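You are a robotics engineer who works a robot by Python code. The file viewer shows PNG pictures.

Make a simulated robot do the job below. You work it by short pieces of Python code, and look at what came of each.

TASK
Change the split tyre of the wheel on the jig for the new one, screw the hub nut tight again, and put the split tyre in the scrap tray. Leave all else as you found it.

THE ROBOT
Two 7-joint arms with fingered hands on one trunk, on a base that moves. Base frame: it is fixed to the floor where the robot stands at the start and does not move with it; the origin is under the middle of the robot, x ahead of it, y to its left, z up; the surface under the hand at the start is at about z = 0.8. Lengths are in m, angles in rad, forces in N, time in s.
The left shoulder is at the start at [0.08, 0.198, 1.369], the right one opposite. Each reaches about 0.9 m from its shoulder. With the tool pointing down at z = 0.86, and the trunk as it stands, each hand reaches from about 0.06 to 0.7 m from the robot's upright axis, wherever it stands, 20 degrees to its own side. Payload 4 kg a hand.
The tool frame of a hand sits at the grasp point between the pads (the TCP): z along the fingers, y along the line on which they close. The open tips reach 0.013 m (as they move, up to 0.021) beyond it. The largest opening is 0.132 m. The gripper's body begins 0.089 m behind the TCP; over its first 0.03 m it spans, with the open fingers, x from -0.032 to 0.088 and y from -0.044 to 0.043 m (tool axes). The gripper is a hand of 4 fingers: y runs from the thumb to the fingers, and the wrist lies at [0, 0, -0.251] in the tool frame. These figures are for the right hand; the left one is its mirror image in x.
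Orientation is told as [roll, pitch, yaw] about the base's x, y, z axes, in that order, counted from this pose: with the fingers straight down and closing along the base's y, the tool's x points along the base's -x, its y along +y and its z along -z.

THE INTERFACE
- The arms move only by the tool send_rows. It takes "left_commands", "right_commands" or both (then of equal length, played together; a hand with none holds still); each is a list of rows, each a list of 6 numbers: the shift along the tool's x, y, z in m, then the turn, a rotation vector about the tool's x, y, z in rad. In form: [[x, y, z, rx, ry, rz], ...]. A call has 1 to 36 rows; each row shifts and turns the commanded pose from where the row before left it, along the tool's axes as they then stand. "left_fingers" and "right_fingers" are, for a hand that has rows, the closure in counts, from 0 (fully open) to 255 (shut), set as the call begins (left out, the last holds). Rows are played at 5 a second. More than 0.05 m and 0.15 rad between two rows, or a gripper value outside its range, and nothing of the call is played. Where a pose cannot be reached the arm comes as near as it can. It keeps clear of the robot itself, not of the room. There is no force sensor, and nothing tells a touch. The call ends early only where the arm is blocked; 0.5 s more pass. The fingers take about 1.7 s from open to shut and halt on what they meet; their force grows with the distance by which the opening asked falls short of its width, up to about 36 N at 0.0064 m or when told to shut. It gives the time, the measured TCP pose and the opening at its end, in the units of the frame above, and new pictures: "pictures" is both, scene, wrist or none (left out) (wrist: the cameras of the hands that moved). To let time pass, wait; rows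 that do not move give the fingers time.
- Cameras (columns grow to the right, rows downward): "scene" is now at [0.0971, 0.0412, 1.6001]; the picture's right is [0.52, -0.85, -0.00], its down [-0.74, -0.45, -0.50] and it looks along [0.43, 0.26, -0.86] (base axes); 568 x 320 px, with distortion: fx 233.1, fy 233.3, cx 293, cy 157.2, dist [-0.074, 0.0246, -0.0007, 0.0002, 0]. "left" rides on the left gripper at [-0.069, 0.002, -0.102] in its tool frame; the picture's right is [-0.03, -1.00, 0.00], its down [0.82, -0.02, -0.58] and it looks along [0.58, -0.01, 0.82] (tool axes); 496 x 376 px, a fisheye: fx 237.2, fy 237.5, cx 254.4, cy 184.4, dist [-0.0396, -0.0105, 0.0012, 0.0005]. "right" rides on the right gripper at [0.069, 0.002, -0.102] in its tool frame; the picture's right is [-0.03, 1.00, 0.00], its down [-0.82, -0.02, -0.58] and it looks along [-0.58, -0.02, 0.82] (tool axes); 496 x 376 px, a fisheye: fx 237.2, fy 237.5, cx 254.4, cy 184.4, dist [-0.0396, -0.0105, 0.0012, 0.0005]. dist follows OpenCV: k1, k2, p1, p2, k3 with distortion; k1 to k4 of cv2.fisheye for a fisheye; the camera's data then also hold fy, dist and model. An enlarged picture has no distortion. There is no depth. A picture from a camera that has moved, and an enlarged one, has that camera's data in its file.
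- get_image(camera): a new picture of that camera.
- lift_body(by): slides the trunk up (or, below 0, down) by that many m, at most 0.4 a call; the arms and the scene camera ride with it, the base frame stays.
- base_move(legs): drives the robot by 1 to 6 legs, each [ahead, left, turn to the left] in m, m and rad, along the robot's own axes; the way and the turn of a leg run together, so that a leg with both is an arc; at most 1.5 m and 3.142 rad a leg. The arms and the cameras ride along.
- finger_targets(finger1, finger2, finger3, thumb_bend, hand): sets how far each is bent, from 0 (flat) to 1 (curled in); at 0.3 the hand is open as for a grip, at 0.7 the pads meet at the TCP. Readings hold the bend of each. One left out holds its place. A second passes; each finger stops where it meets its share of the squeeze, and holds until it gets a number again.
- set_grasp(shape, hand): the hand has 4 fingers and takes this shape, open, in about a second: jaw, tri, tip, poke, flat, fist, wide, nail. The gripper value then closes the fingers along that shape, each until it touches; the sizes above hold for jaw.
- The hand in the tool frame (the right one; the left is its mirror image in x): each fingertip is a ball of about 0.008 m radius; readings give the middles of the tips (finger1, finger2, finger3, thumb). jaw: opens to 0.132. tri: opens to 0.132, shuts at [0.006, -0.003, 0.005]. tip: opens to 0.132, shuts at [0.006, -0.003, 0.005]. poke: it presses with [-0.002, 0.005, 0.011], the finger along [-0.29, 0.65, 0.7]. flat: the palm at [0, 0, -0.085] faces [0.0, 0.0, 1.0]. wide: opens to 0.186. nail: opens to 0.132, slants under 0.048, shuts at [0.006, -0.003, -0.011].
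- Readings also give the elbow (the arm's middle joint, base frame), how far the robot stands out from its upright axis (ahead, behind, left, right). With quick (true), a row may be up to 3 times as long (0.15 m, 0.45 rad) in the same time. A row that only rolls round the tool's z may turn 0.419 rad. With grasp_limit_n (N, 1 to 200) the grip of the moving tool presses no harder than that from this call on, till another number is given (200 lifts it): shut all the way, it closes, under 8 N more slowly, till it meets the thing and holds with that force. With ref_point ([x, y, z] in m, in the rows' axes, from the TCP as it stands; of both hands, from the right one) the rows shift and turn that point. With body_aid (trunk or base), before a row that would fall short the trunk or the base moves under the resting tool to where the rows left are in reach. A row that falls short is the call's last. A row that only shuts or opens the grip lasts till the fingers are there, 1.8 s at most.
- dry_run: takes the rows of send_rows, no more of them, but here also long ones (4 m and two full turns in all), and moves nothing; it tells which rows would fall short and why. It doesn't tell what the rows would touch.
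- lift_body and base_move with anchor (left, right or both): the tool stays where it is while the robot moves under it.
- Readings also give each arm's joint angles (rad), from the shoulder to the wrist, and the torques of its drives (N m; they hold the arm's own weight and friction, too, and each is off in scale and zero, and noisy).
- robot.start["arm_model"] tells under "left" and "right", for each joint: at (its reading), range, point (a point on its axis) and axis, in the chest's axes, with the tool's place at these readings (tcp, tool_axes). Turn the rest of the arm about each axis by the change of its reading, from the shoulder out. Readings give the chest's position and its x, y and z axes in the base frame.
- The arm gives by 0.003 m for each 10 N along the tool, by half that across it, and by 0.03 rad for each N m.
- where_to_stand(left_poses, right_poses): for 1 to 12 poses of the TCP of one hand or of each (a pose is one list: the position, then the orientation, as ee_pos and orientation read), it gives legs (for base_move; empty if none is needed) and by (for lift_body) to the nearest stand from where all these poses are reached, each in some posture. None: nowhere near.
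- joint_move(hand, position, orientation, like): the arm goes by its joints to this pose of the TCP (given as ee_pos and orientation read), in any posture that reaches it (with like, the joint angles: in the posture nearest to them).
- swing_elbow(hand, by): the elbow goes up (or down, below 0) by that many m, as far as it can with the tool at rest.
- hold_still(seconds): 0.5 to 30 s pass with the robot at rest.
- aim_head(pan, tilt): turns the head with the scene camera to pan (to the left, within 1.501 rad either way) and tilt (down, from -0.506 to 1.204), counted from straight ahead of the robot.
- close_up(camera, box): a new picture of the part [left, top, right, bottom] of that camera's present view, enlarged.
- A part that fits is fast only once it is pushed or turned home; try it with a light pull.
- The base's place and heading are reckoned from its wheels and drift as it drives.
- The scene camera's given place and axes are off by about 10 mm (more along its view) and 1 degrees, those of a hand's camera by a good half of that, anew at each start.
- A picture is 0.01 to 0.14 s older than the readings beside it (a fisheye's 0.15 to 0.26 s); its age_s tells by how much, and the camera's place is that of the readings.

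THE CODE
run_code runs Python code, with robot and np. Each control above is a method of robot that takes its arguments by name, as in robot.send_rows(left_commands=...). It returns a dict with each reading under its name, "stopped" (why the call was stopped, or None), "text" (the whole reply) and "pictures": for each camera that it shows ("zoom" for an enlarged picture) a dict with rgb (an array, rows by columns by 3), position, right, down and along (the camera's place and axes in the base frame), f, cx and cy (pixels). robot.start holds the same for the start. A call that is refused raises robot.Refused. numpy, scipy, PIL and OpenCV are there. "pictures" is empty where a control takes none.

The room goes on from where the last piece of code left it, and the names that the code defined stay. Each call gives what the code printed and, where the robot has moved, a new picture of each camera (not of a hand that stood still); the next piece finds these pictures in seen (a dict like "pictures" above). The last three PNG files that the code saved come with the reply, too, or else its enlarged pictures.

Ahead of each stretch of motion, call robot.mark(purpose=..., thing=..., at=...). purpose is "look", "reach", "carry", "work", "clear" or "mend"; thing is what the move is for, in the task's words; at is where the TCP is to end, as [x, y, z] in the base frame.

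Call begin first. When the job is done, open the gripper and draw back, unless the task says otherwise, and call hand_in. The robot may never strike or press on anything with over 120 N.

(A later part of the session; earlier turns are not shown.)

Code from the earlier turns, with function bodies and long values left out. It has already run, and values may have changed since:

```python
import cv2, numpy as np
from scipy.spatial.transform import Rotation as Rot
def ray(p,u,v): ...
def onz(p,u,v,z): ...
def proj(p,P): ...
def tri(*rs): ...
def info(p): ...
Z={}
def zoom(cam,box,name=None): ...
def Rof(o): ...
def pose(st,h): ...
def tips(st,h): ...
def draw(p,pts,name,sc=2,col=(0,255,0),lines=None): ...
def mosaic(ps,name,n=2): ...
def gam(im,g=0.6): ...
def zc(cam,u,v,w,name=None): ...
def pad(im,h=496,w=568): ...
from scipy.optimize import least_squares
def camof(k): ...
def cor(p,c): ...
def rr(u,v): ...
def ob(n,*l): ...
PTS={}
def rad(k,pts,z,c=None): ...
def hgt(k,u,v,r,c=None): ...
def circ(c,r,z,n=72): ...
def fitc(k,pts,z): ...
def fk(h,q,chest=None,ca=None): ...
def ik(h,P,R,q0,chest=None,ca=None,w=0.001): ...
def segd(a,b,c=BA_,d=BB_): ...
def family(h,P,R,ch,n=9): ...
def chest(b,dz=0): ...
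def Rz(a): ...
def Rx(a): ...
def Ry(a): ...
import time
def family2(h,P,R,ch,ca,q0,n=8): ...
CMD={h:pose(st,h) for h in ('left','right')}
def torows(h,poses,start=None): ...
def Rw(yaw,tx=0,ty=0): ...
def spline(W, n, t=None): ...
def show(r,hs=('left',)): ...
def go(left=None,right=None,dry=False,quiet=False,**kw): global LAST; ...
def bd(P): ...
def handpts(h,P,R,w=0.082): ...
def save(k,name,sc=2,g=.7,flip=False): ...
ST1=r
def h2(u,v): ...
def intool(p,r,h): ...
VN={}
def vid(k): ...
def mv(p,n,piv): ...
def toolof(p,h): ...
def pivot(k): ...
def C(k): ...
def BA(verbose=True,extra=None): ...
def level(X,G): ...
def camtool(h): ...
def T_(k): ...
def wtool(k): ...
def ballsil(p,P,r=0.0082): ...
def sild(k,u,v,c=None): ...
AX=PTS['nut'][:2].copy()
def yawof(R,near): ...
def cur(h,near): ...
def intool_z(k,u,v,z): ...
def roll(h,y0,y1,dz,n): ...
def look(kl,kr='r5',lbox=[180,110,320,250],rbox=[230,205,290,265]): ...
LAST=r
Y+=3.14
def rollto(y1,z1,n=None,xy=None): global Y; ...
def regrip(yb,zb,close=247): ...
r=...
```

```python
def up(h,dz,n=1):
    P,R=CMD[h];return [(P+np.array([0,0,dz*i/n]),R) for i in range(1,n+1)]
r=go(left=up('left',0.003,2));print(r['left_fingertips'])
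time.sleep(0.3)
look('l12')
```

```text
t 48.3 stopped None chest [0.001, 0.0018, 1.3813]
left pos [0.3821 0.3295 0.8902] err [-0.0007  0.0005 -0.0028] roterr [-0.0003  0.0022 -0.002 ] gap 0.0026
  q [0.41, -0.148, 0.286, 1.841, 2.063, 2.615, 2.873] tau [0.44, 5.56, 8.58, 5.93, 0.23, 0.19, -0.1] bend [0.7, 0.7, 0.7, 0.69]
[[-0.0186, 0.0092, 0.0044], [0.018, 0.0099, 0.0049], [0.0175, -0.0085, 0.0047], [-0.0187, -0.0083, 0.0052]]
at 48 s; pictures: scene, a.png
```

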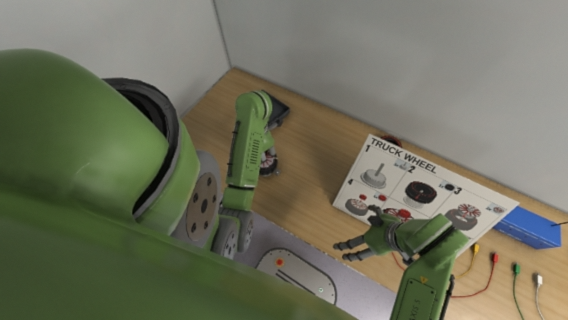

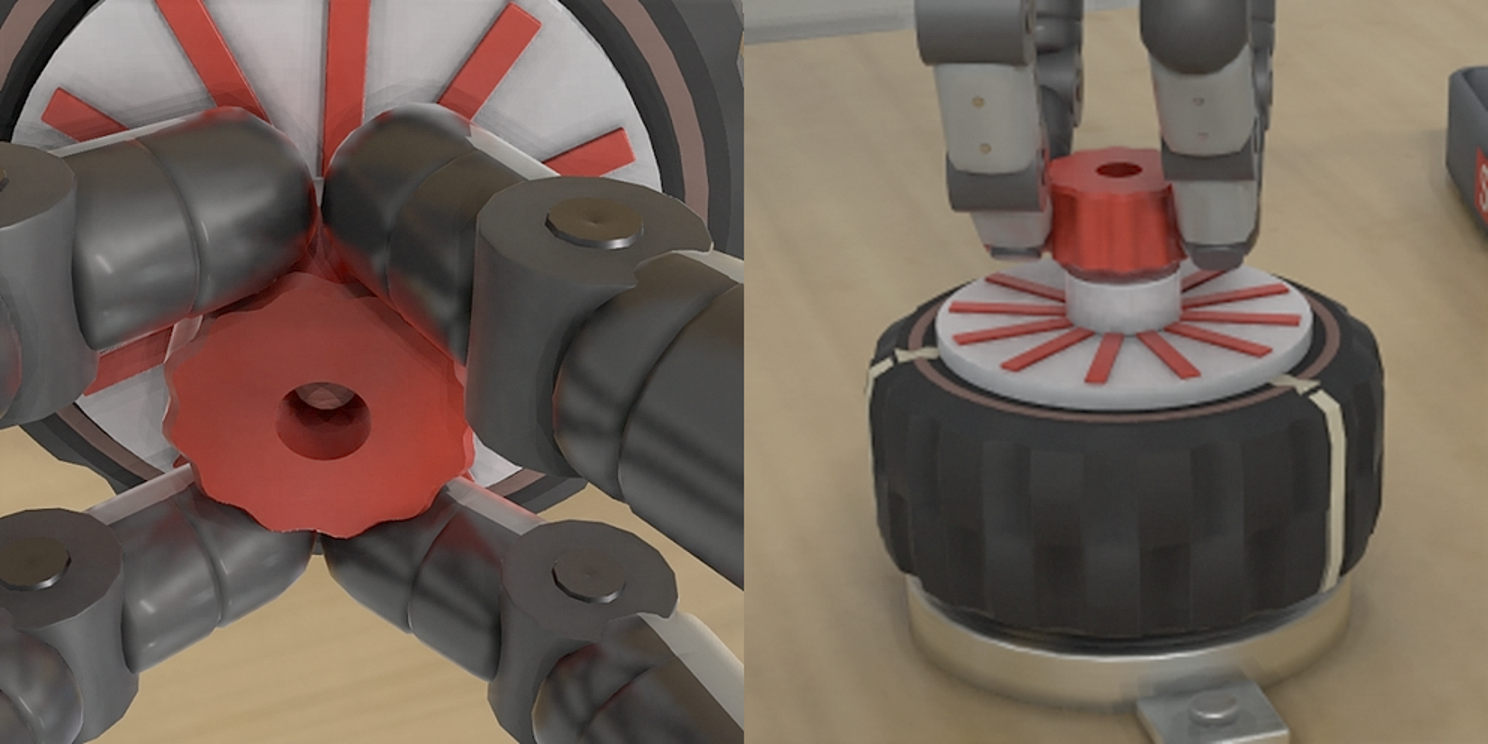

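```python
ZG=0.8892
def stroke():
    global ZG
    r=regrip(-6.25,ZG)
    if r['stopped']: return r
    r=go(left=rollto(-0.35,ZG+0.0035));ZG+=0.0012
    time.sleep(0.4);return r
r=stroke();look('l13')
```

```text
t 57.7 stopped None chest [0.0006, 0.0008, 1.3904]
left pos [0.382  0.3301 0.8891] err [-0.0008  0.0011 -0.0036] roterr [-0.004   0.0036  0.001 ] gap 0.0026
  q [0.415, -0.134, 0.25, 1.838, 2.117, 2.555, 2.922] tau [0.57, 5.01, 7.49, 5.19, 0.06, -0.01, 0.04] bend [0.71, 0.7, 0.7, 0.71]
at 58 s; pictures: scene, a.png
```

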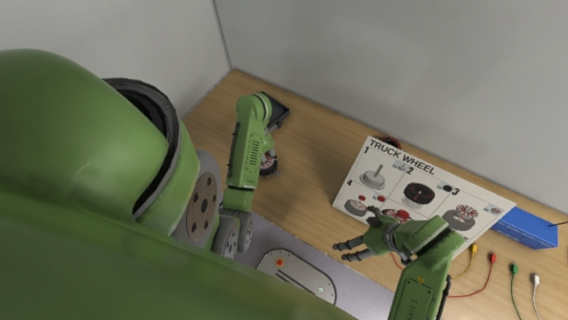

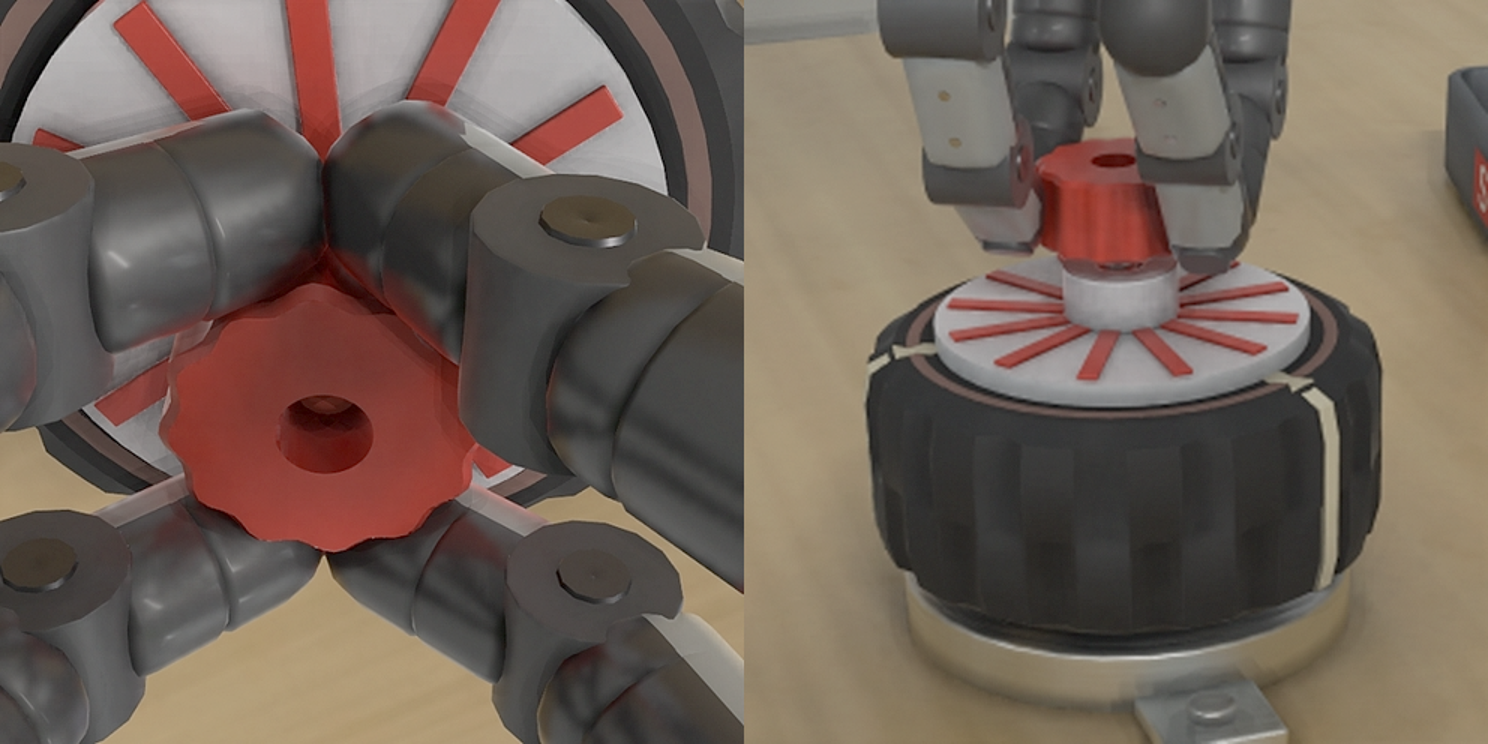

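```python
r=stroke();look('l14')
```

```text
t 67.2 stopped None chest [0.0004, 0.0007, 1.3904]
left pos [0.3824 0.3302 0.89  ] err [-0.0004  0.0012 -0.0039] roterr [-0.0041  0.0004  0.002 ] gap 0.0027
  q [0.414, -0.119, 0.222, 1.855, 2.107, 2.569, 2.913] tau [-0.64, 4.65, 7.02, 4.64, 0.26, 0.3, -0.11] bend [0.7, 0.7, 0.7, 0.71]
at 67 s; pictures: scene, a.png
```

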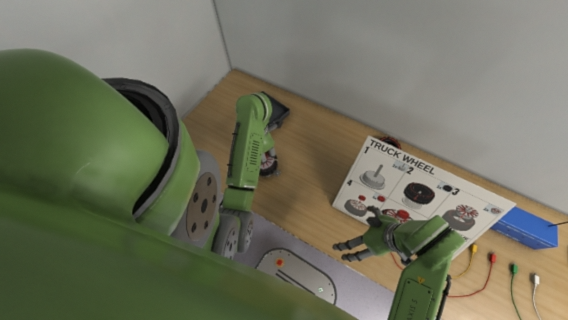

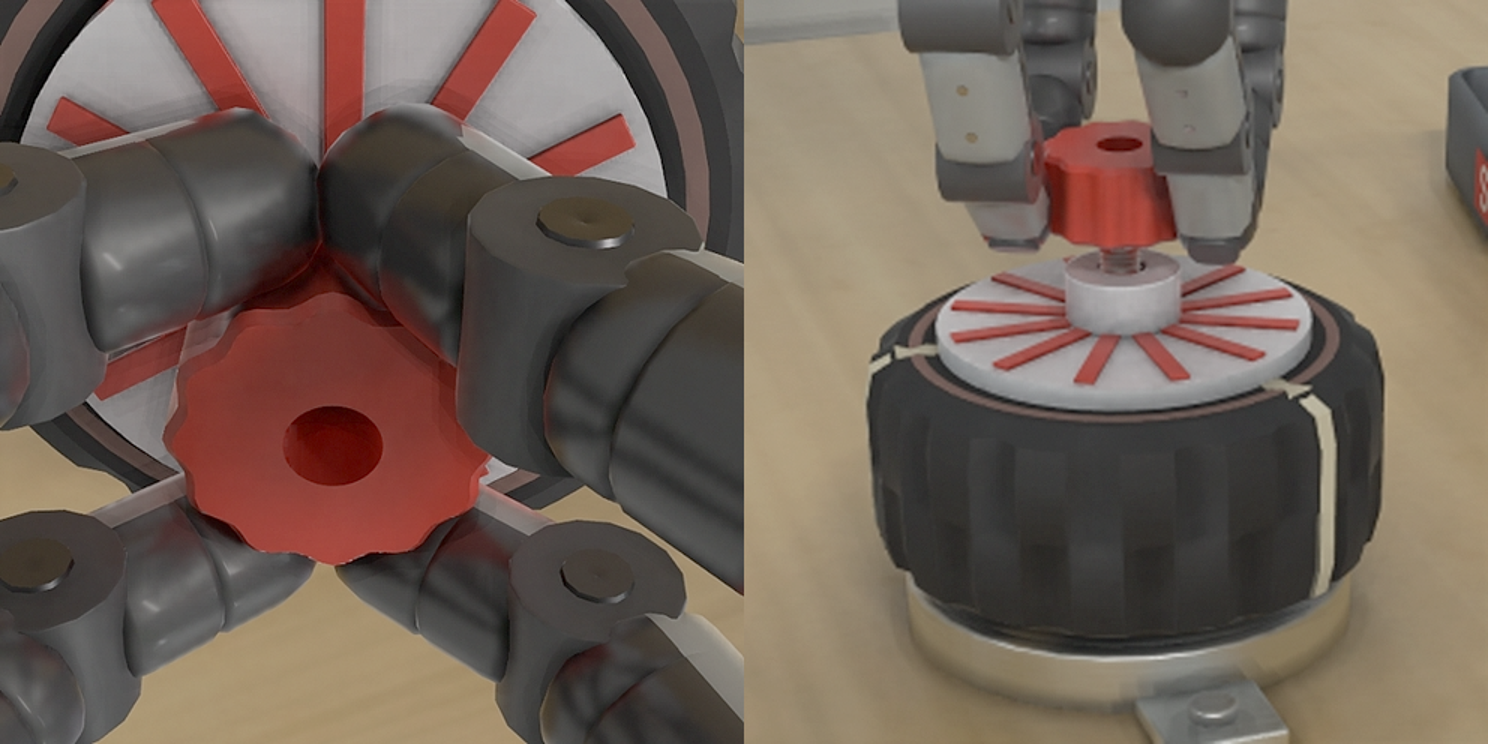

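```python
robot.mark(purpose='carry',thing='hub nut',at=[float(AX[0]),float(AX[1]),0.91])
r=go(left=up('left',0.005,3));print(r['left_fingertips'])
look('l15')
```

```text
t 68.1 stopped None chest [0.0004, 0.0008, 1.3904]
left pos [0.3818 0.3291 0.8934] err [-0.001   0.0001 -0.0055] roterr [-0.0047  0.0017 -0.005 ] gap 0.0027
  q [0.415, -0.122, 0.234, 1.855, 2.089, 2.59, 2.889] tau [0.05, 4.55, 7.1, 4.57, 0.06, 0.18, -0.11] bend [0.7, 0.7, 0.7, 0.71]
[[-0.0179, 0.007, 0.0034], [0.0179, 0.0079, 0.0046], [0.0172, -0.0083, 0.0041], [-0.0196, -0.006, 0.005]]
at 68 s; pictures: scene, left, a.png
```

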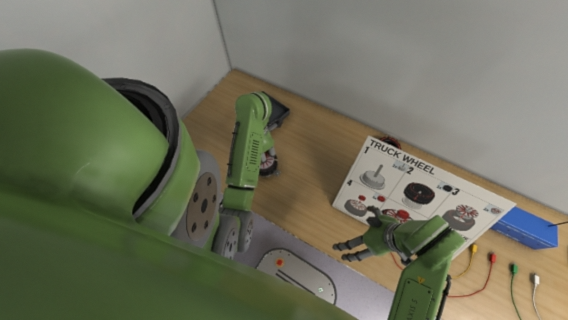

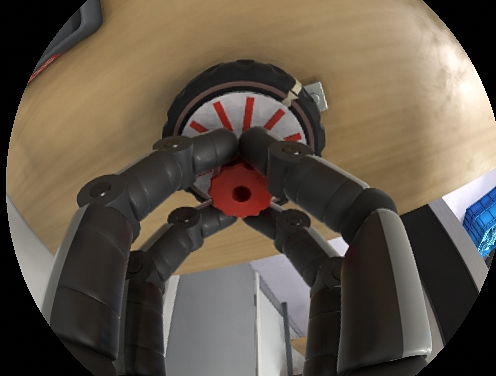

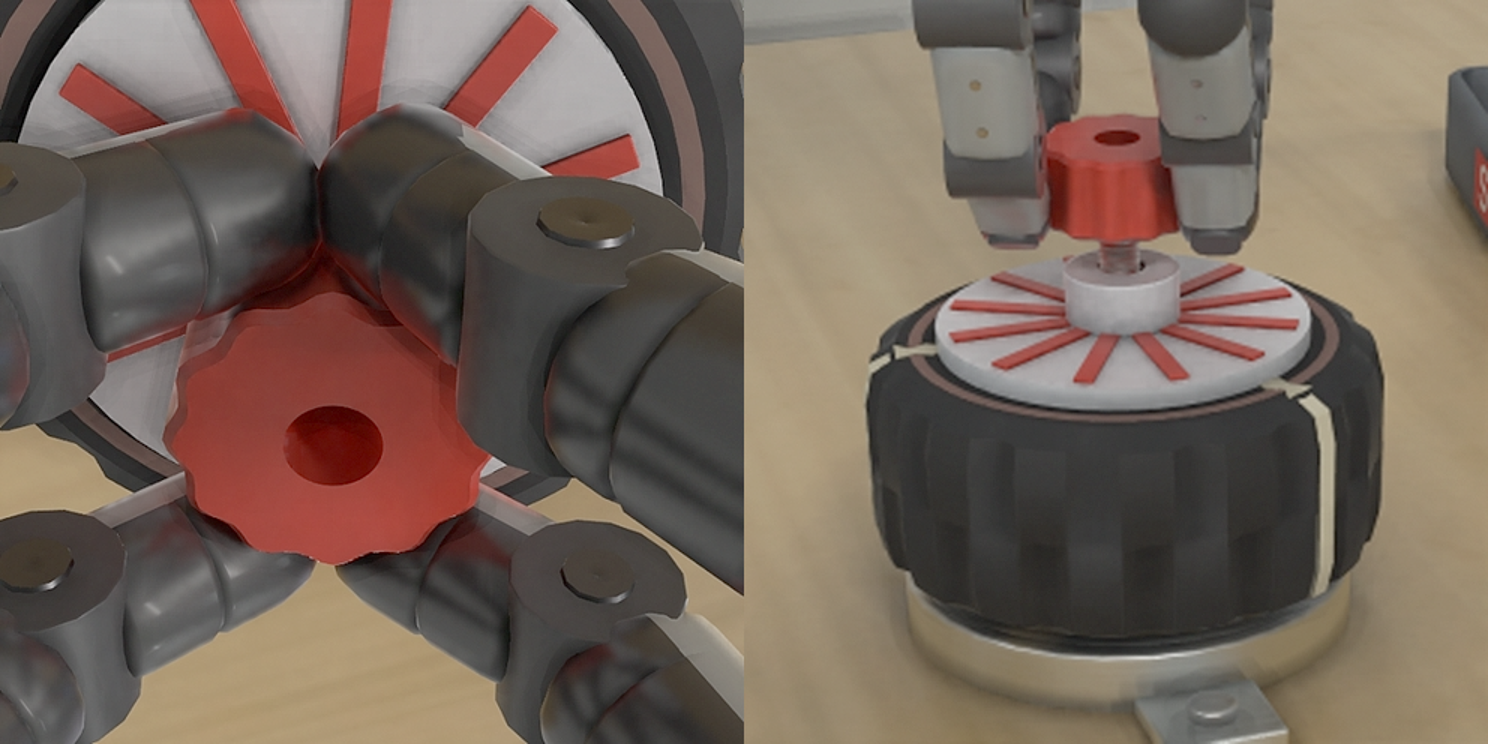

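```python
g=robot.get_image(camera='left');print(g['text'],g.keys());print(info(g['pictures']['left']))
look('l15')
print(toolof(Z['l15'],'left')[0],CMD['left'][0])
```

```text
taken dict_keys(['stopped', 'text', 'taken', 'pictures'])
{'position': array([0.4478, 0.3076, 0.9944]), 'right': array([-0.324 , -0.946 ,  0.0058]), 'down': array([-0.7719,  0.2679,  0.5765]), 'along': array([-0.547 ,  0.1823, -0.8171]), 'f': 237.2, 'cx': 254.4, 'cy': 184.4, 'fy': 237.5, 'dist': array([-0.0396, -0.0105,  0.0012,  0.0005]), 'model': 'fisheye', 'age_s': 0.256, 'rgb': (376, 496, 3)}
[0.3821 0.3284 0.8935] [0.3828 0.329  0.8989]
at 68 s; pictures: a.png
```

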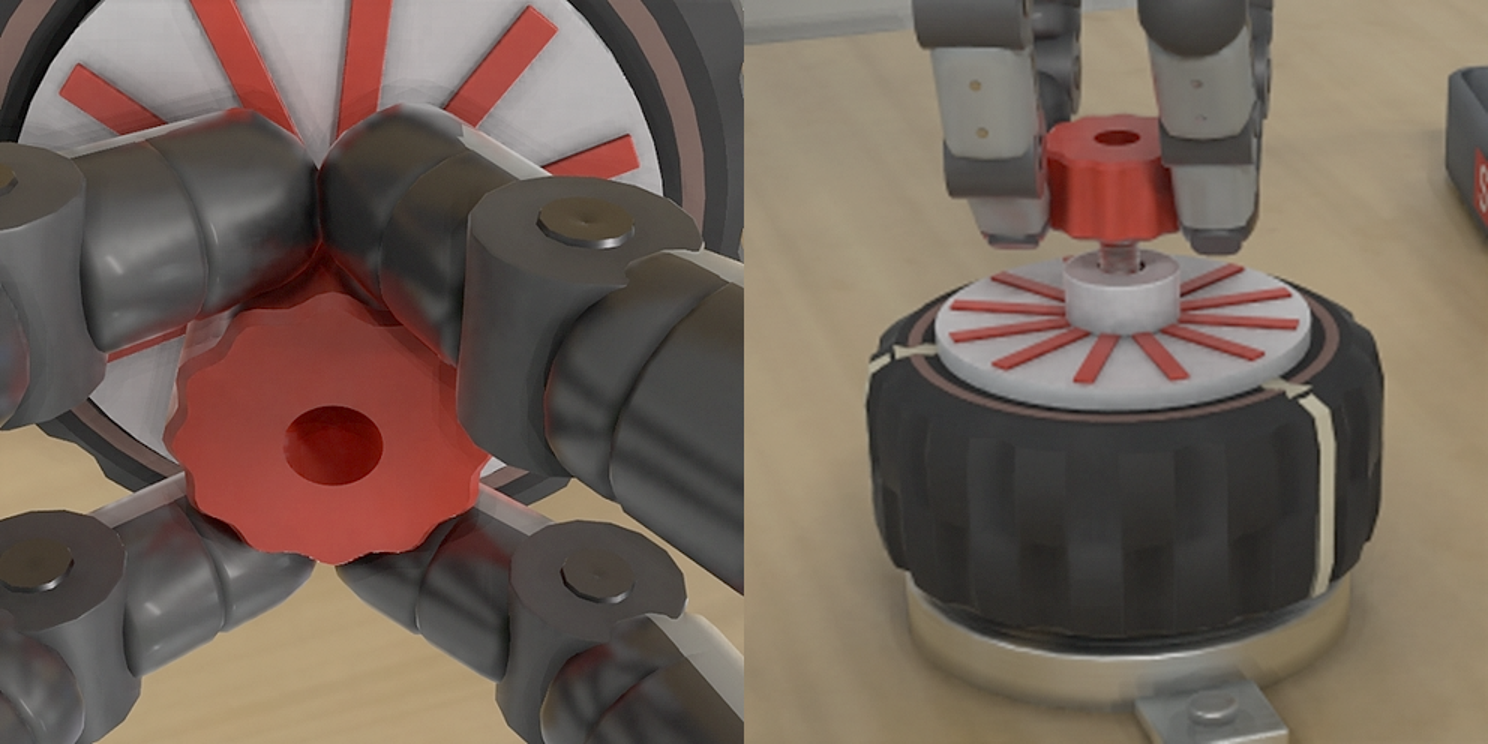

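```python
def onaxis(k,u,v,x=0.0):
    o,d=ray(T_(k),u,v);return o+d*(x-o[0])/d[0]
def h15(u,v): return ((u+.5)/1.5-.5,(v+.5)/1.5-.5)
print('nut top in tool',onaxis('l15',*h15(333,446)))
NP=np.array([0.445,0.185])
robot.mark(purpose='carry',thing='hub nut',at=[float(NP[0]),float(NP[1]),0.814])
c=cur('left',Y)
L=spline([c,[*AX,0.918,-0.45],[0.405,0.275,0.915,-0.95],[0.44,0.197,0.872,-1.6],[*NP,0.826,-1.76]],16,t=[0,3,7,12,16])
r=go(left=L+[L[-1]]*2);Y=-1.76
look('l16',lbox=[150,80,350,280],rbox=[190,150,270,230])
```

```text
nut top in tool [ 0.     -0.0014 -0.0041]
Traceback (most recent call last):
  File "code44", line 10, in <module>
    r=go(left=L+[L[-1]]*2);Y=-1.76
  File "code17", line 36, in go
    r=robot.send_rows(**a,**kw);LAST=r
Refused: row 9 steps farther than a row can; nothing moved
at 68 s; pictures: scene
```

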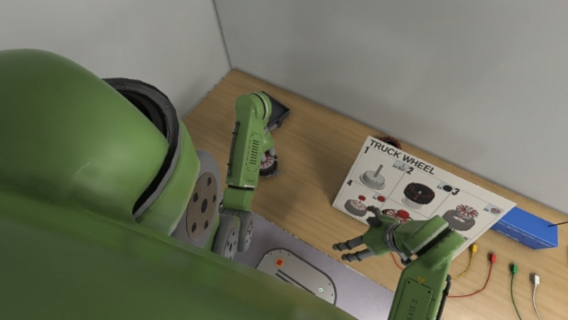

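```python
def path(h,W,n,t=None,hold=0):
    while True:
        L=spline(W,n,t);v=np.array(torows(h,L))
        if np.linalg.norm(v[:,:3],axis=1).max()<0.045 and np.linalg.norm(v[:,3:],axis=1).max()<0.148: break
        n+=1
    return L+[L[-1]]*hold
L=path('left',[c,[*AX,0.918,-0.5],[0.405,0.275,0.915,-1.0],[0.44,0.197,0.872,-1.55],[*NP,0.826,-1.76]],16,t=[0,3,7,12,16],hold=2)
r=go(left=L);Y=-1.76
look('l16',lbox=[150,80,350,280],rbox=[190,150,270,230])
```

```text
t 72.0 stopped None chest [0.0007, -0.0008, 1.3837]
left pos [0.4454 0.1849 0.821 ] err [ 0.0004 -0.0001 -0.005 ] roterr [-0.0057  0.0021  0.003 ] gap 0.003
  q [-0.033, -0.007, 0.141, 1.616, 2.386, 2.176, 2.227] tau [0.67, 6.01, 7.46, 5.0, 0.14, -0.04, -0.06] bend [0.7, 0.7, 0.7, 0.69]
at 72 s; pictures: scene, left, a.png
```

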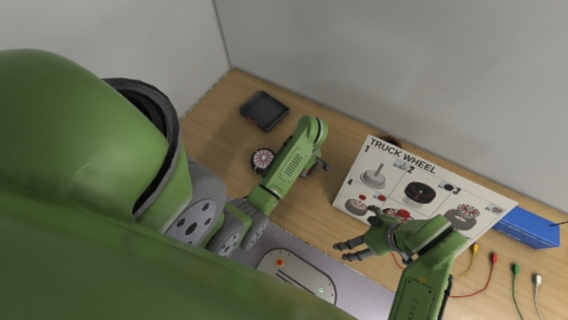

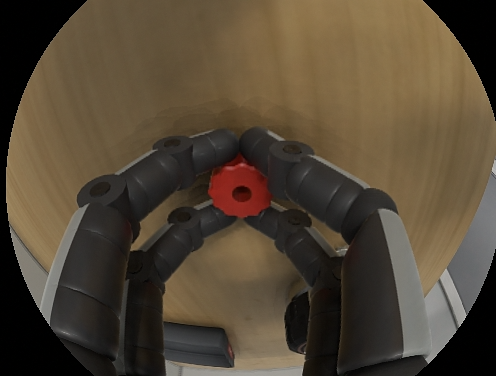

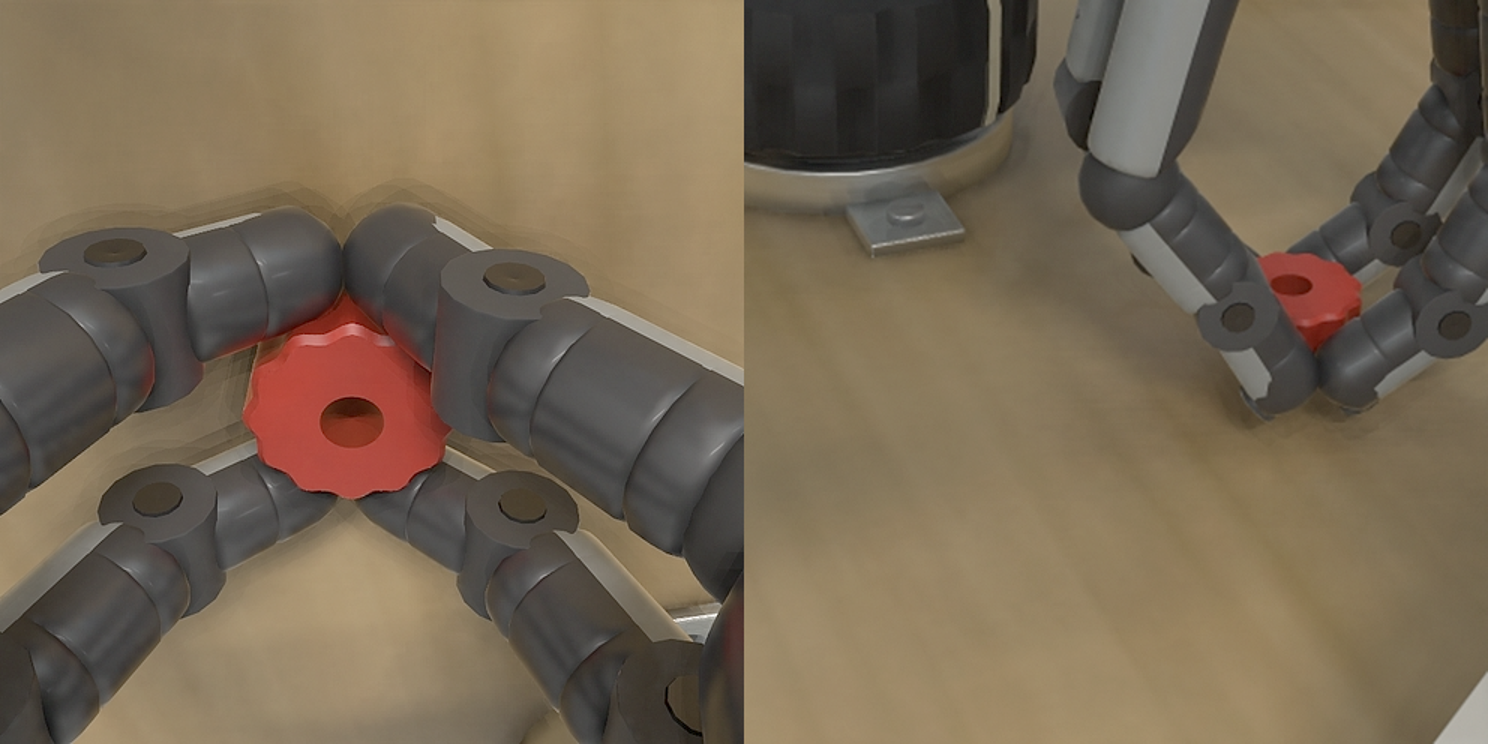

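```python
def f15(u,v):
    a,b=h15(u-744,v);return 495-a,495-b
VR=VN[vid('r4')].copy()
def CR(k):
    # parked right camera: keep the fitted pose of view r4
    p=dict(Z[k]);g=C('r4');p.update({a:g[a] for a in('position','right','down','along')});return p
def atxy(p,u,v,c):
    o,d=ray(p,u,v);t=(np.array(c)-o[:2])@d[:2]/(d[:2]@d[:2]);return o+t*d
print(atxy(CR('r5'),*f15(1291,286),NP),atxy(C('r5'),*f15(1291,286),NP))
print('bolt',proj(CR('r5'),PTS['boltR']),f15(905,213))
print('nut top in tool',onaxis('l16',*h15(352,421)))
print(toolof(Z['l16'],'left')[0],LAST['right_ee_pos'],ST1['right_ee_pos'])
```

```text
[0.4444 0.1853 0.8272] [0.4451 0.185  0.8257]
bolt [[388.6102 346.6577]] (387.8333333333333, 353.16666666666663)
nut top in tool [ 0.     -0.0017 -0.0037]
[0.4437 0.1845 0.8221] [0.293, -0.0614, 0.9726] [0.2933, -0.0608, 0.9743]
at 72 s; pictures: none, as the robot has not moved
```

```python
def sync(h,P=None):
    Pm,Rm=pose(LAST,h);CMD[h]=(Pm if P is None else np.array(P,float),Rm)
sync('left',[0.445,0.185,0.8215])
r=go(left=path('left',[cur('left',Y),[*NP,0.8135,Y]],3,hold=1))
robot.mark(purpose='clear',thing='hub nut',at=[float(NP[0]),float(NP[1]),0.86])
r=go(left=[CMD['left']],left_fingers=195);print(r['left_fingertips'])
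look('l17',lbox=[150,80,350,280],rbox=[180,150,260,230])
```

```text
t 73.4 stopped None chest [0.0007, -0.0008, 1.3838]
left pos [0.4436 0.1847 0.8138] err [-0.0014 -0.0003  0.0003] roterr [ 0.0065 -0.0033 -0.    ] gap 0.0028
  q [-0.038, -0.003, 0.126, 1.604, 2.398, 2.136, 2.255] tau [0.6, 4.72, 5.86, 3.7, 0.03, -0.29, -0.01] bend [0.7, 0.7, 0.7, 0.69]
t 75.5 stopped None chest [0.0008, -0.0008, 1.3837]
left pos [0.4432 0.1849 0.8126] err [-0.0018 -0.0001 -0.0009] roterr [ 0.0055 -0.0031 -0.002 ] gap 0.0137
  q [-0.038, -0.005, 0.126, 1.604, 2.4, 2.135, 2.251] tau [0.43, 5.63, 7.28, 4.75, 0.0, 0.17, -0.05] bend [0.7, 0.7, 0.71, 0.66]
[[-0.0186, 0.0087, 0.0031], [0.0184, 0.0088, 0.0037], [0.0175, -0.0085, 0.0019], [-0.0185, -0.0125, 0.0048]]
at 75 s; pictures: scene, left, a.png
```

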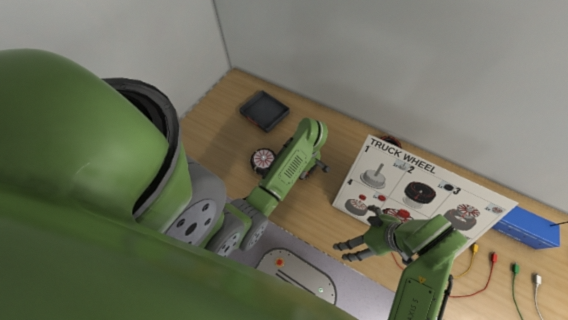

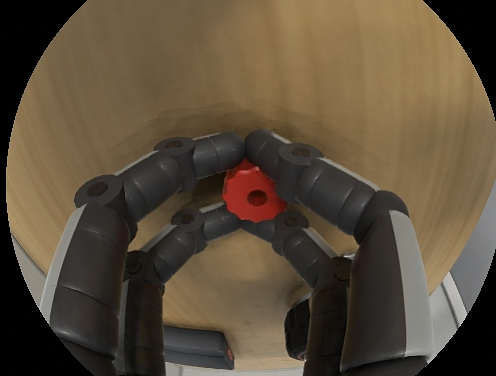

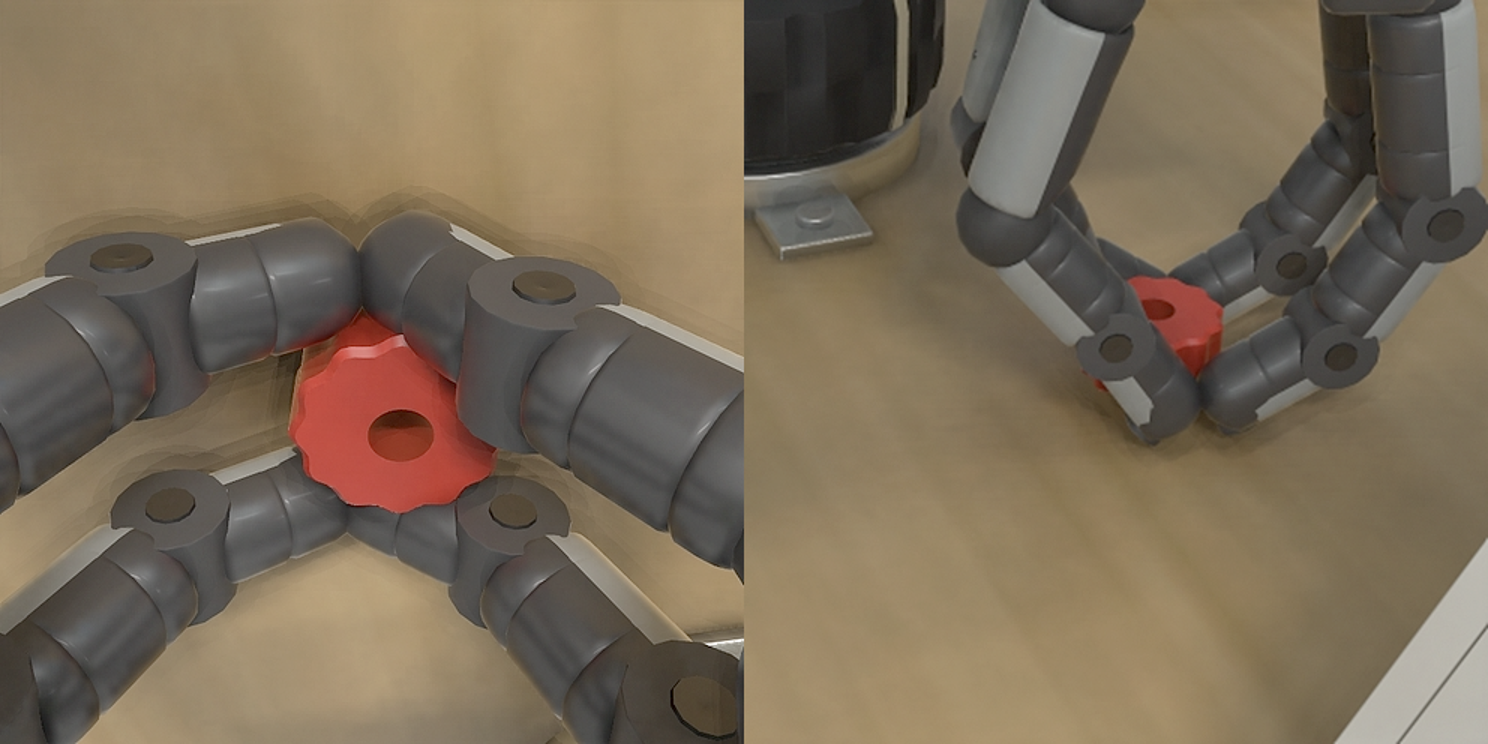

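```python
r=go(left=up('left',0.003,2)+[up('left',0.003)[0]]*3,left_fingers=195);print(r['left_fingertips'])
look('l17',lbox=[150,80,350,280],rbox=[180,150,260,230])
```

```text
t 76.7 stopped None chest [0.0009, -0.0007, 1.3837]
left pos [0.4449 0.1849 0.8174] err [-0.0001 -0.0001  0.0009] roterr [ 0.0055 -0.0031 -0.002 ] gap 0.0291
  q [-0.037, -0.003, 0.133, 1.606, 2.389, 2.15, 2.239] tau [0.28, 6.11, 7.29, 4.93, 0.06, 0.0, -0.01] bend [0.62, 0.62, 0.62, 0.61]
[[-0.018, 0.0218, 0.0046], [0.0182, 0.022, 0.0051], [0.0173, -0.0219, 0.0056], [-0.0206, -0.0218, 0.0049]]
at 77 s; pictures: scene, left, a.png
```

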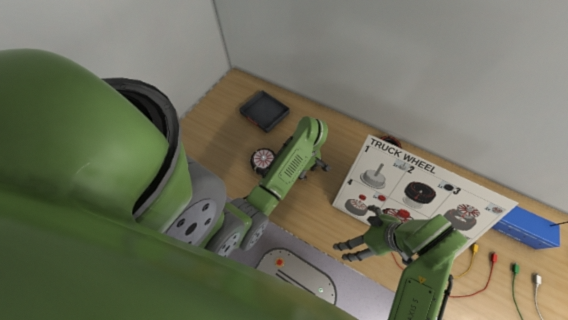

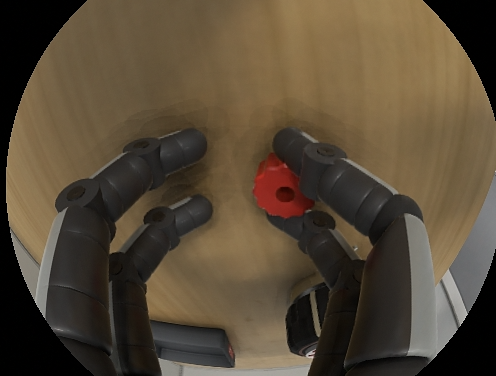

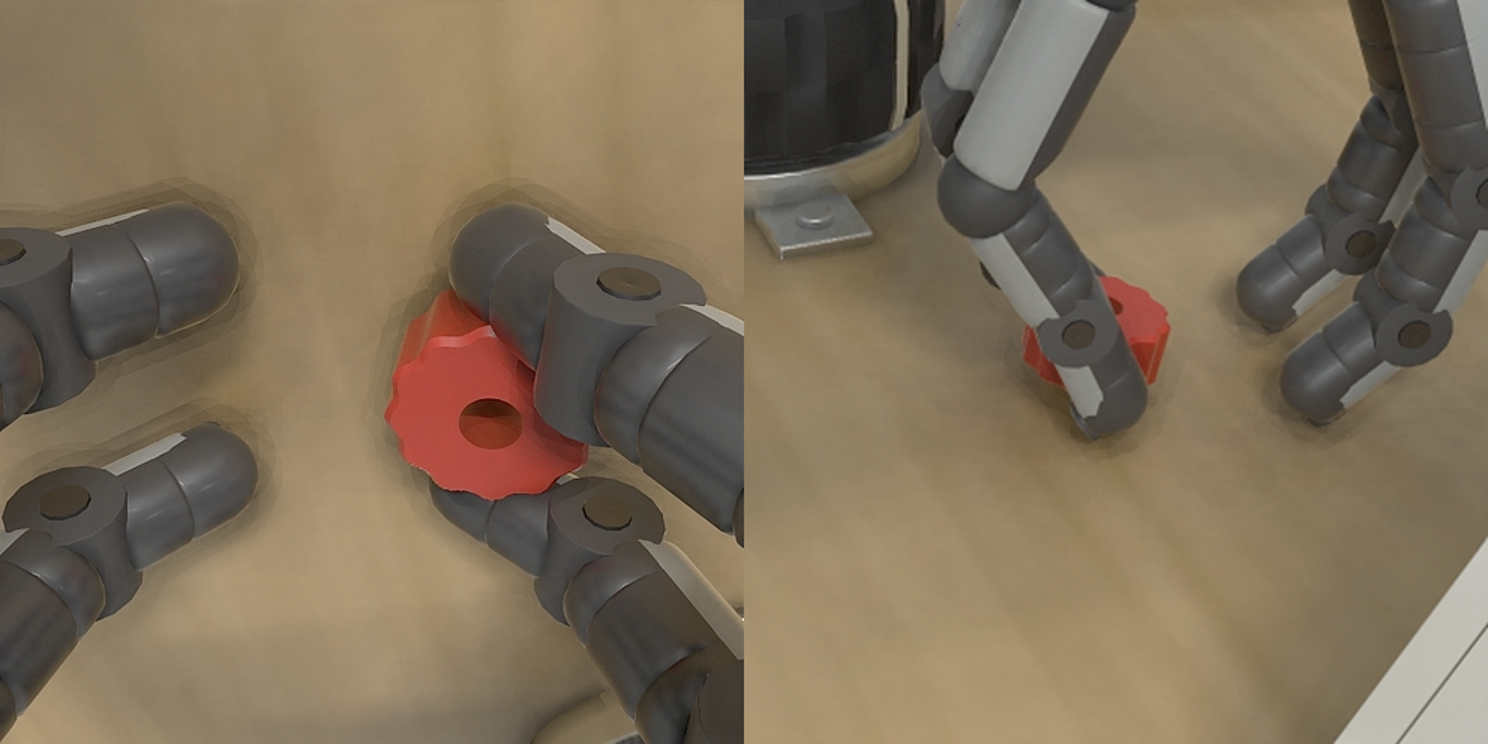

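```python
print(onaxis('l17',*h15(490,423)))
robot.mark(purpose='mend',thing='hub nut',at=[float(NP[0]),float(NP[1]),0.817])
r=robot.finger_targets(thumb_bend=0.42,hand='left');LAST=r;show(r);print(r['left_fingertips'])
look('l17',lbox=[180,80,380,280],rbox=[190,150,270,230])
```

```text
[ 0.     -0.0208 -0.0035]
t 77.8 stopped None chest [0.0008, -0.0008, 1.3837]
left pos [0.445  0.1849 0.8175] err [ 0.     -0.0001  0.001 ] roterr [ 0.0055 -0.0031 -0.002 ] gap 0.0617
  q [-0.037, -0.003, 0.133, 1.606, 2.389, 2.15, 2.239] tau [-0.03, 5.63, 7.58, 4.74, 0.05, -0.03, -0.06] bend [0.62, 0.62, 0.62, 0.44]
[[-0.018, 0.0218, 0.0046], [0.0182, 0.022, 0.0051], [0.0177, -0.0211, 0.0052], [-0.0191, -0.0546, 0.0051]]
at 78 s; pictures: scene, left, a.png
```

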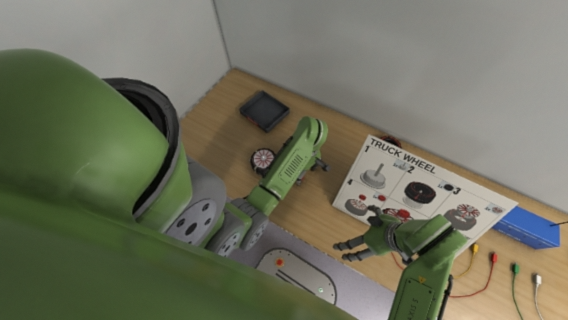

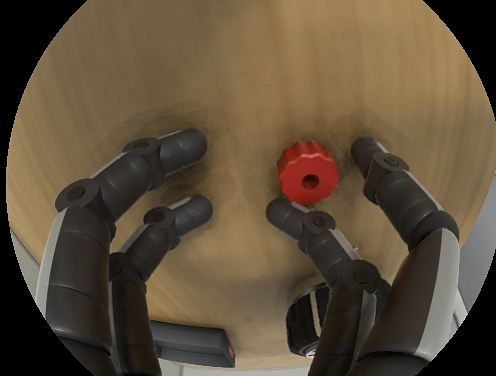

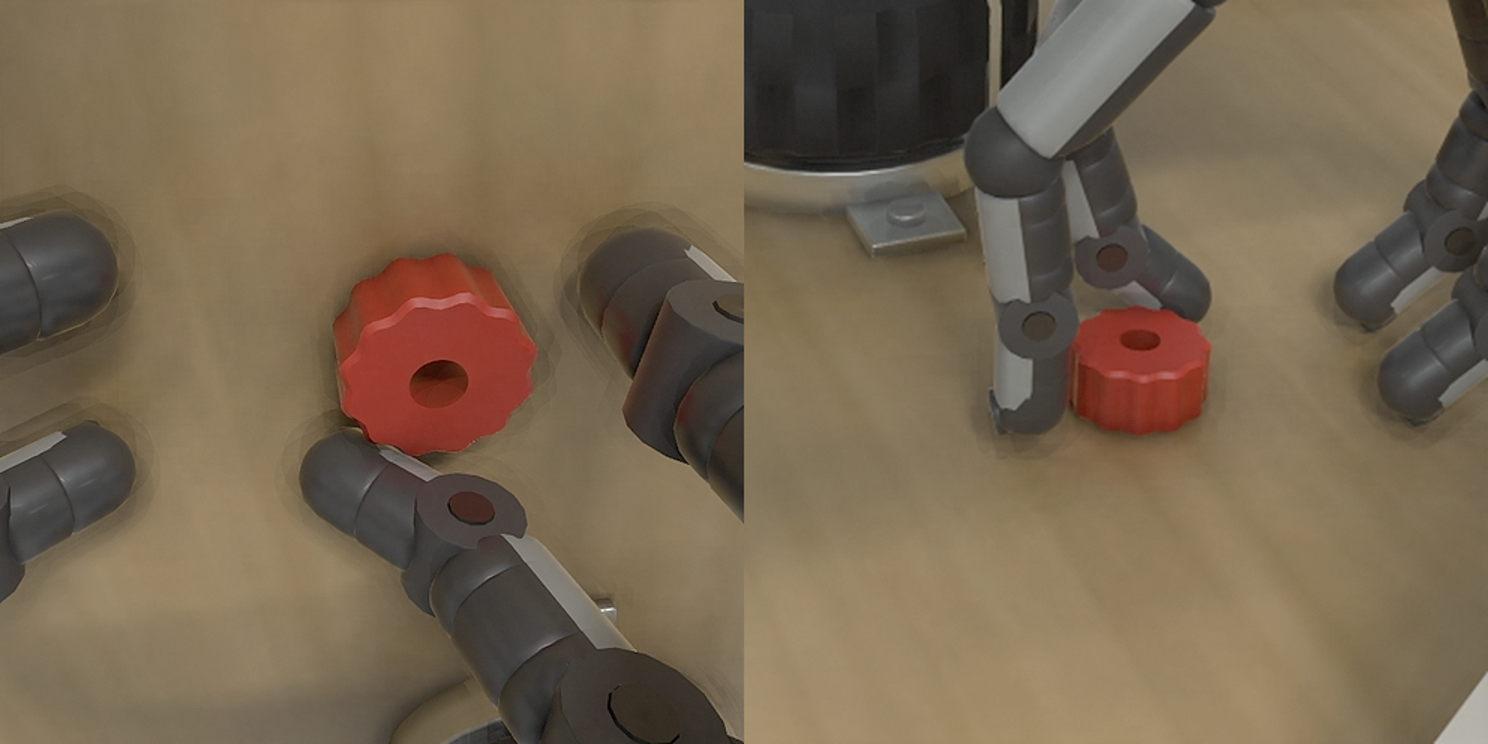

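```python
print('nut top',tri(ray(C('l17'),*h15(439,383)),ray(C('r5'),*f15(1139,340))))
NUT=tri(ray(C('l17'),*h15(439,383)),ray(C('r5'),*f15(1139,340)))[0]
CMD['left']=(np.array([0.445,0.185,0.8172]),Rot.from_rotvec([0.004,-0.002,-0.001]).as_matrix()@CMD['left'][1])
def pinchTCP(c,yaw,z): return np.r_[np.array(c[:2])+0.018*Rw(yaw)[:2,0],z]
T=pinchTCP(AX,Y,0.897)
robot.mark(purpose='reach',thing='outer rim',at=[float(T[0]),float(T[1]),0.877])
r=go(left=path('left',[cur('left',Y),[0.445,0.185,0.845,Y]],3),quiet=True)
L=path('left',[cur('left',Y),[0.437,0.21,0.895,Y],[0.40,0.305,0.918,Y],[T[0],T[1],0.908,Y],[*T,Y]],11,t=[0,3,7,10,11],hold=2)
r=go(left=L,left_fingers=180);print(r['left_fingertips'])
look('l18',lbox=[160,50,320,210],rbox=[225,205,295,275])
```

```text
nut top (array([0.4118, 0.1858, 0.8183]), [0.0004260512659210244, 0.0004260512659209981])
t 81.7 stopped None chest [0.0013, 0.0007, 1.3809]
left pos [0.3836 0.3467 0.8971] err [-0.0026 -0.      0.0001] roterr [-0.0028  0.0016 -0.004 ] gap 0.0386
  q [0.456, -0.218, 0.487, 1.698, 2.091, 2.585, 1.442] tau [-0.21, 4.32, 8.25, 4.63, -0.03, 0.05, 0.04] bend [0.59, 0.59, 0.59, 0.58]
[[-0.018, 0.0271, 0.0053], [0.0177, 0.0271, 0.0044], [0.0174, -0.0276, 0.0059], [-0.0192, -0.0269, 0.0047]]
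at 82 s; pictures: scene, left, a.png
```

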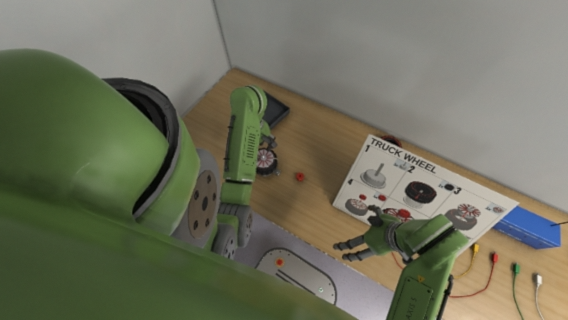

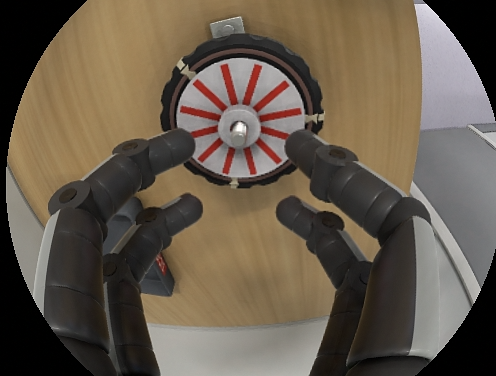

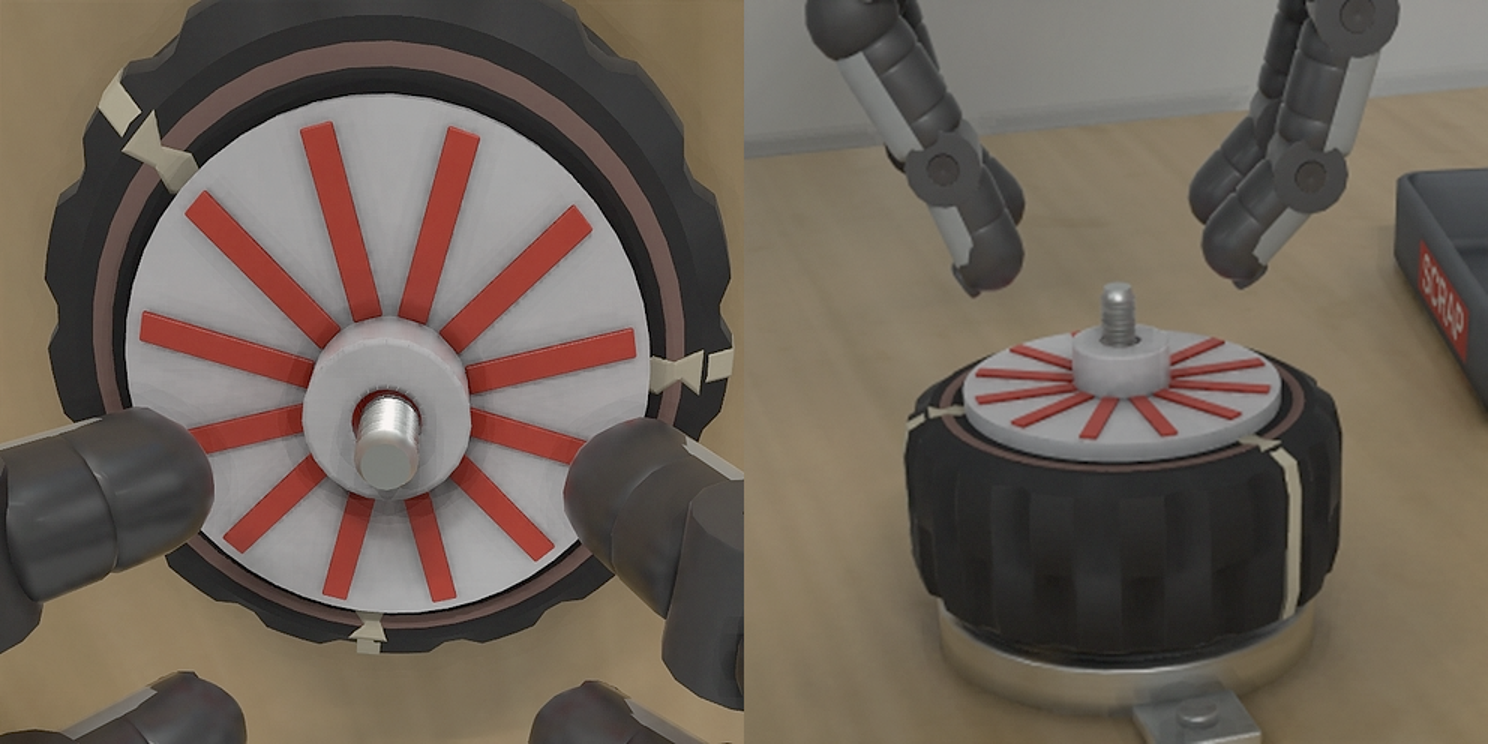

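```python
SP=np.array([PTS['sp%d'%i] for i in range(12)]);RS=np.linalg.norm(SP[:,:2]-SP.mean(0)[:2],axis=1).mean();print(RS)
def rimfit(k,uv,tilt=False,p=None):
    # uv: {index:(u,v)} indices run clockwise in the picture; tool frame
    p=T_(k) if p is None else p;idx=np.array(list(uv));q=np.array([uv[i] for i in idx])
    def f(x):
        a=x[3]+idx*np.pi/6;P=np.c_[RS*np.cos(a),RS*np.sin(a),0*a]
        if tilt:P=P@Rot.from_rotvec([x[4],x[5],0]).as_matrix().T
        return (proj(p,P+x[:3])-q).ravel()
    best=min((least_squares(f,[0,0,0.03,a]+([0,0] if tilt else [])) for a in (0,2,4)),key=lambda s:s.cost)
    return best.x,np.sqrt(np.mean(best.fun**2))
uv=[(463,129),(583,217),(634,343),None,(545,555),(444,598),(336,598),(232,545),None,(142,326),(196,202),(316,124)]
uv={i:h15(*a) for i,a in enumerate(uv) if a}
print(rimfit('l18',uv),rimfit('l18',uv,True))
x=rimfit('l18',uv)[0]
print('boss top',intool_z('l18',*h15(386,417),x[2]-0.0102),'stud top',intool_z('l18',*h15(386,464),x[2]-0.022))
p=CR('r5');print('bolt',proj(p,PTS['boltR']),f15(1197,711))
for nme,a,r_ in [('boss top',(1121,361),0.011),('boss bot',(1121,397),0.011),('disc top',(1125,443),0.036),('disc bot',(1125,460),0.036)]:
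    o,d=ray(p,*f15(*a));t=(AX-o[:2])@d[:2]/(d[:2]@d[:2])-r_/np.linalg.norm(d[:2]);print(nme,o+t*d)
print('stud',atxy(p,*f15(1117,286),AX))
```

```text
0.03395159202266126
(array([-0.0178,  0.001 ,  0.0356,  3.408 ]), np.float64(0.7495400945539379)) (array([-0.0178,  0.001 ,  0.0359,  3.4075,  0.0019,  0.0127]), np.float64(0.6664465959447624))
boss top [-0.0191  0.0011  0.0254] stud top [-0.0179  0.0005  0.0136]
bolt [[195.1157  12.312 ]] (193.16666666666669, 21.166666666666686)
boss top [0.3814 0.3181 0.8737]
boss bot [0.3812 0.3181 0.8655]
disc top [0.3759 0.2937 0.8646]
disc bot [0.3758 0.2937 0.8608]
stud [0.3836 0.3289 0.8869]
at 82 s; pictures: none, as the robot has not moved
```

```python
def toolmove(h,d,n=1,hold=0):
    P,R=CMD[h];L=[(P+R@np.array(d)*i/n,R) for i in range(1,n+1)];return L+[L[-1]]*hold
r=go(left=toolmove('left',[0.0005,0.001,0.0216],5,hold=1),left_fingers=190)
r=go(left=[CMD['left']],left_fingers=226,grasp_limit_n=16);print(r['left_fingertips'])
look('l19',lbox=[160,50,320,210],rbox=[230,205,290,265])
```

```text
t 83.0 stopped None chest [0.0012, 0.0007, 1.3809]
left pos [0.3858 0.3475 0.8766] err [-0.0015  0.0005  0.0012] roterr [-0.0028  0.0016 -0.004 ] gap 0.034
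  q [0.457, -0.18, 0.396, 1.695, 2.185, 2.464, 1.536] tau [0.27, 4.64, 7.84, 4.49, -0.04, 0.07, -0.06] bend [0.6, 0.6, 0.6, 0.6]
t 84.5 stopped None chest [0.0007, 0.0007, 1.3828]
left pos [0.3854 0.3479 0.8764] err [-0.0019  0.0009  0.001 ] roterr [-0.0008  0.0012 -0.004 ] gap 0.0165
  q [0.456, -0.182, 0.396, 1.695, 2.185, 2.463, 1.538] tau [-0.72, 4.6, 7.17, 4.03, 0.45, 0.75, -0.03] bend [0.65, 0.71, 0.71, 0.65]
[[-0.018, 0.0172, 0.0042], [0.0177, 0.0062, 0.0017], [0.0186, -0.0081, 0.0018], [-0.0187, -0.0163, 0.0049]]
at 84 s; pictures: scene, left, a.png
```

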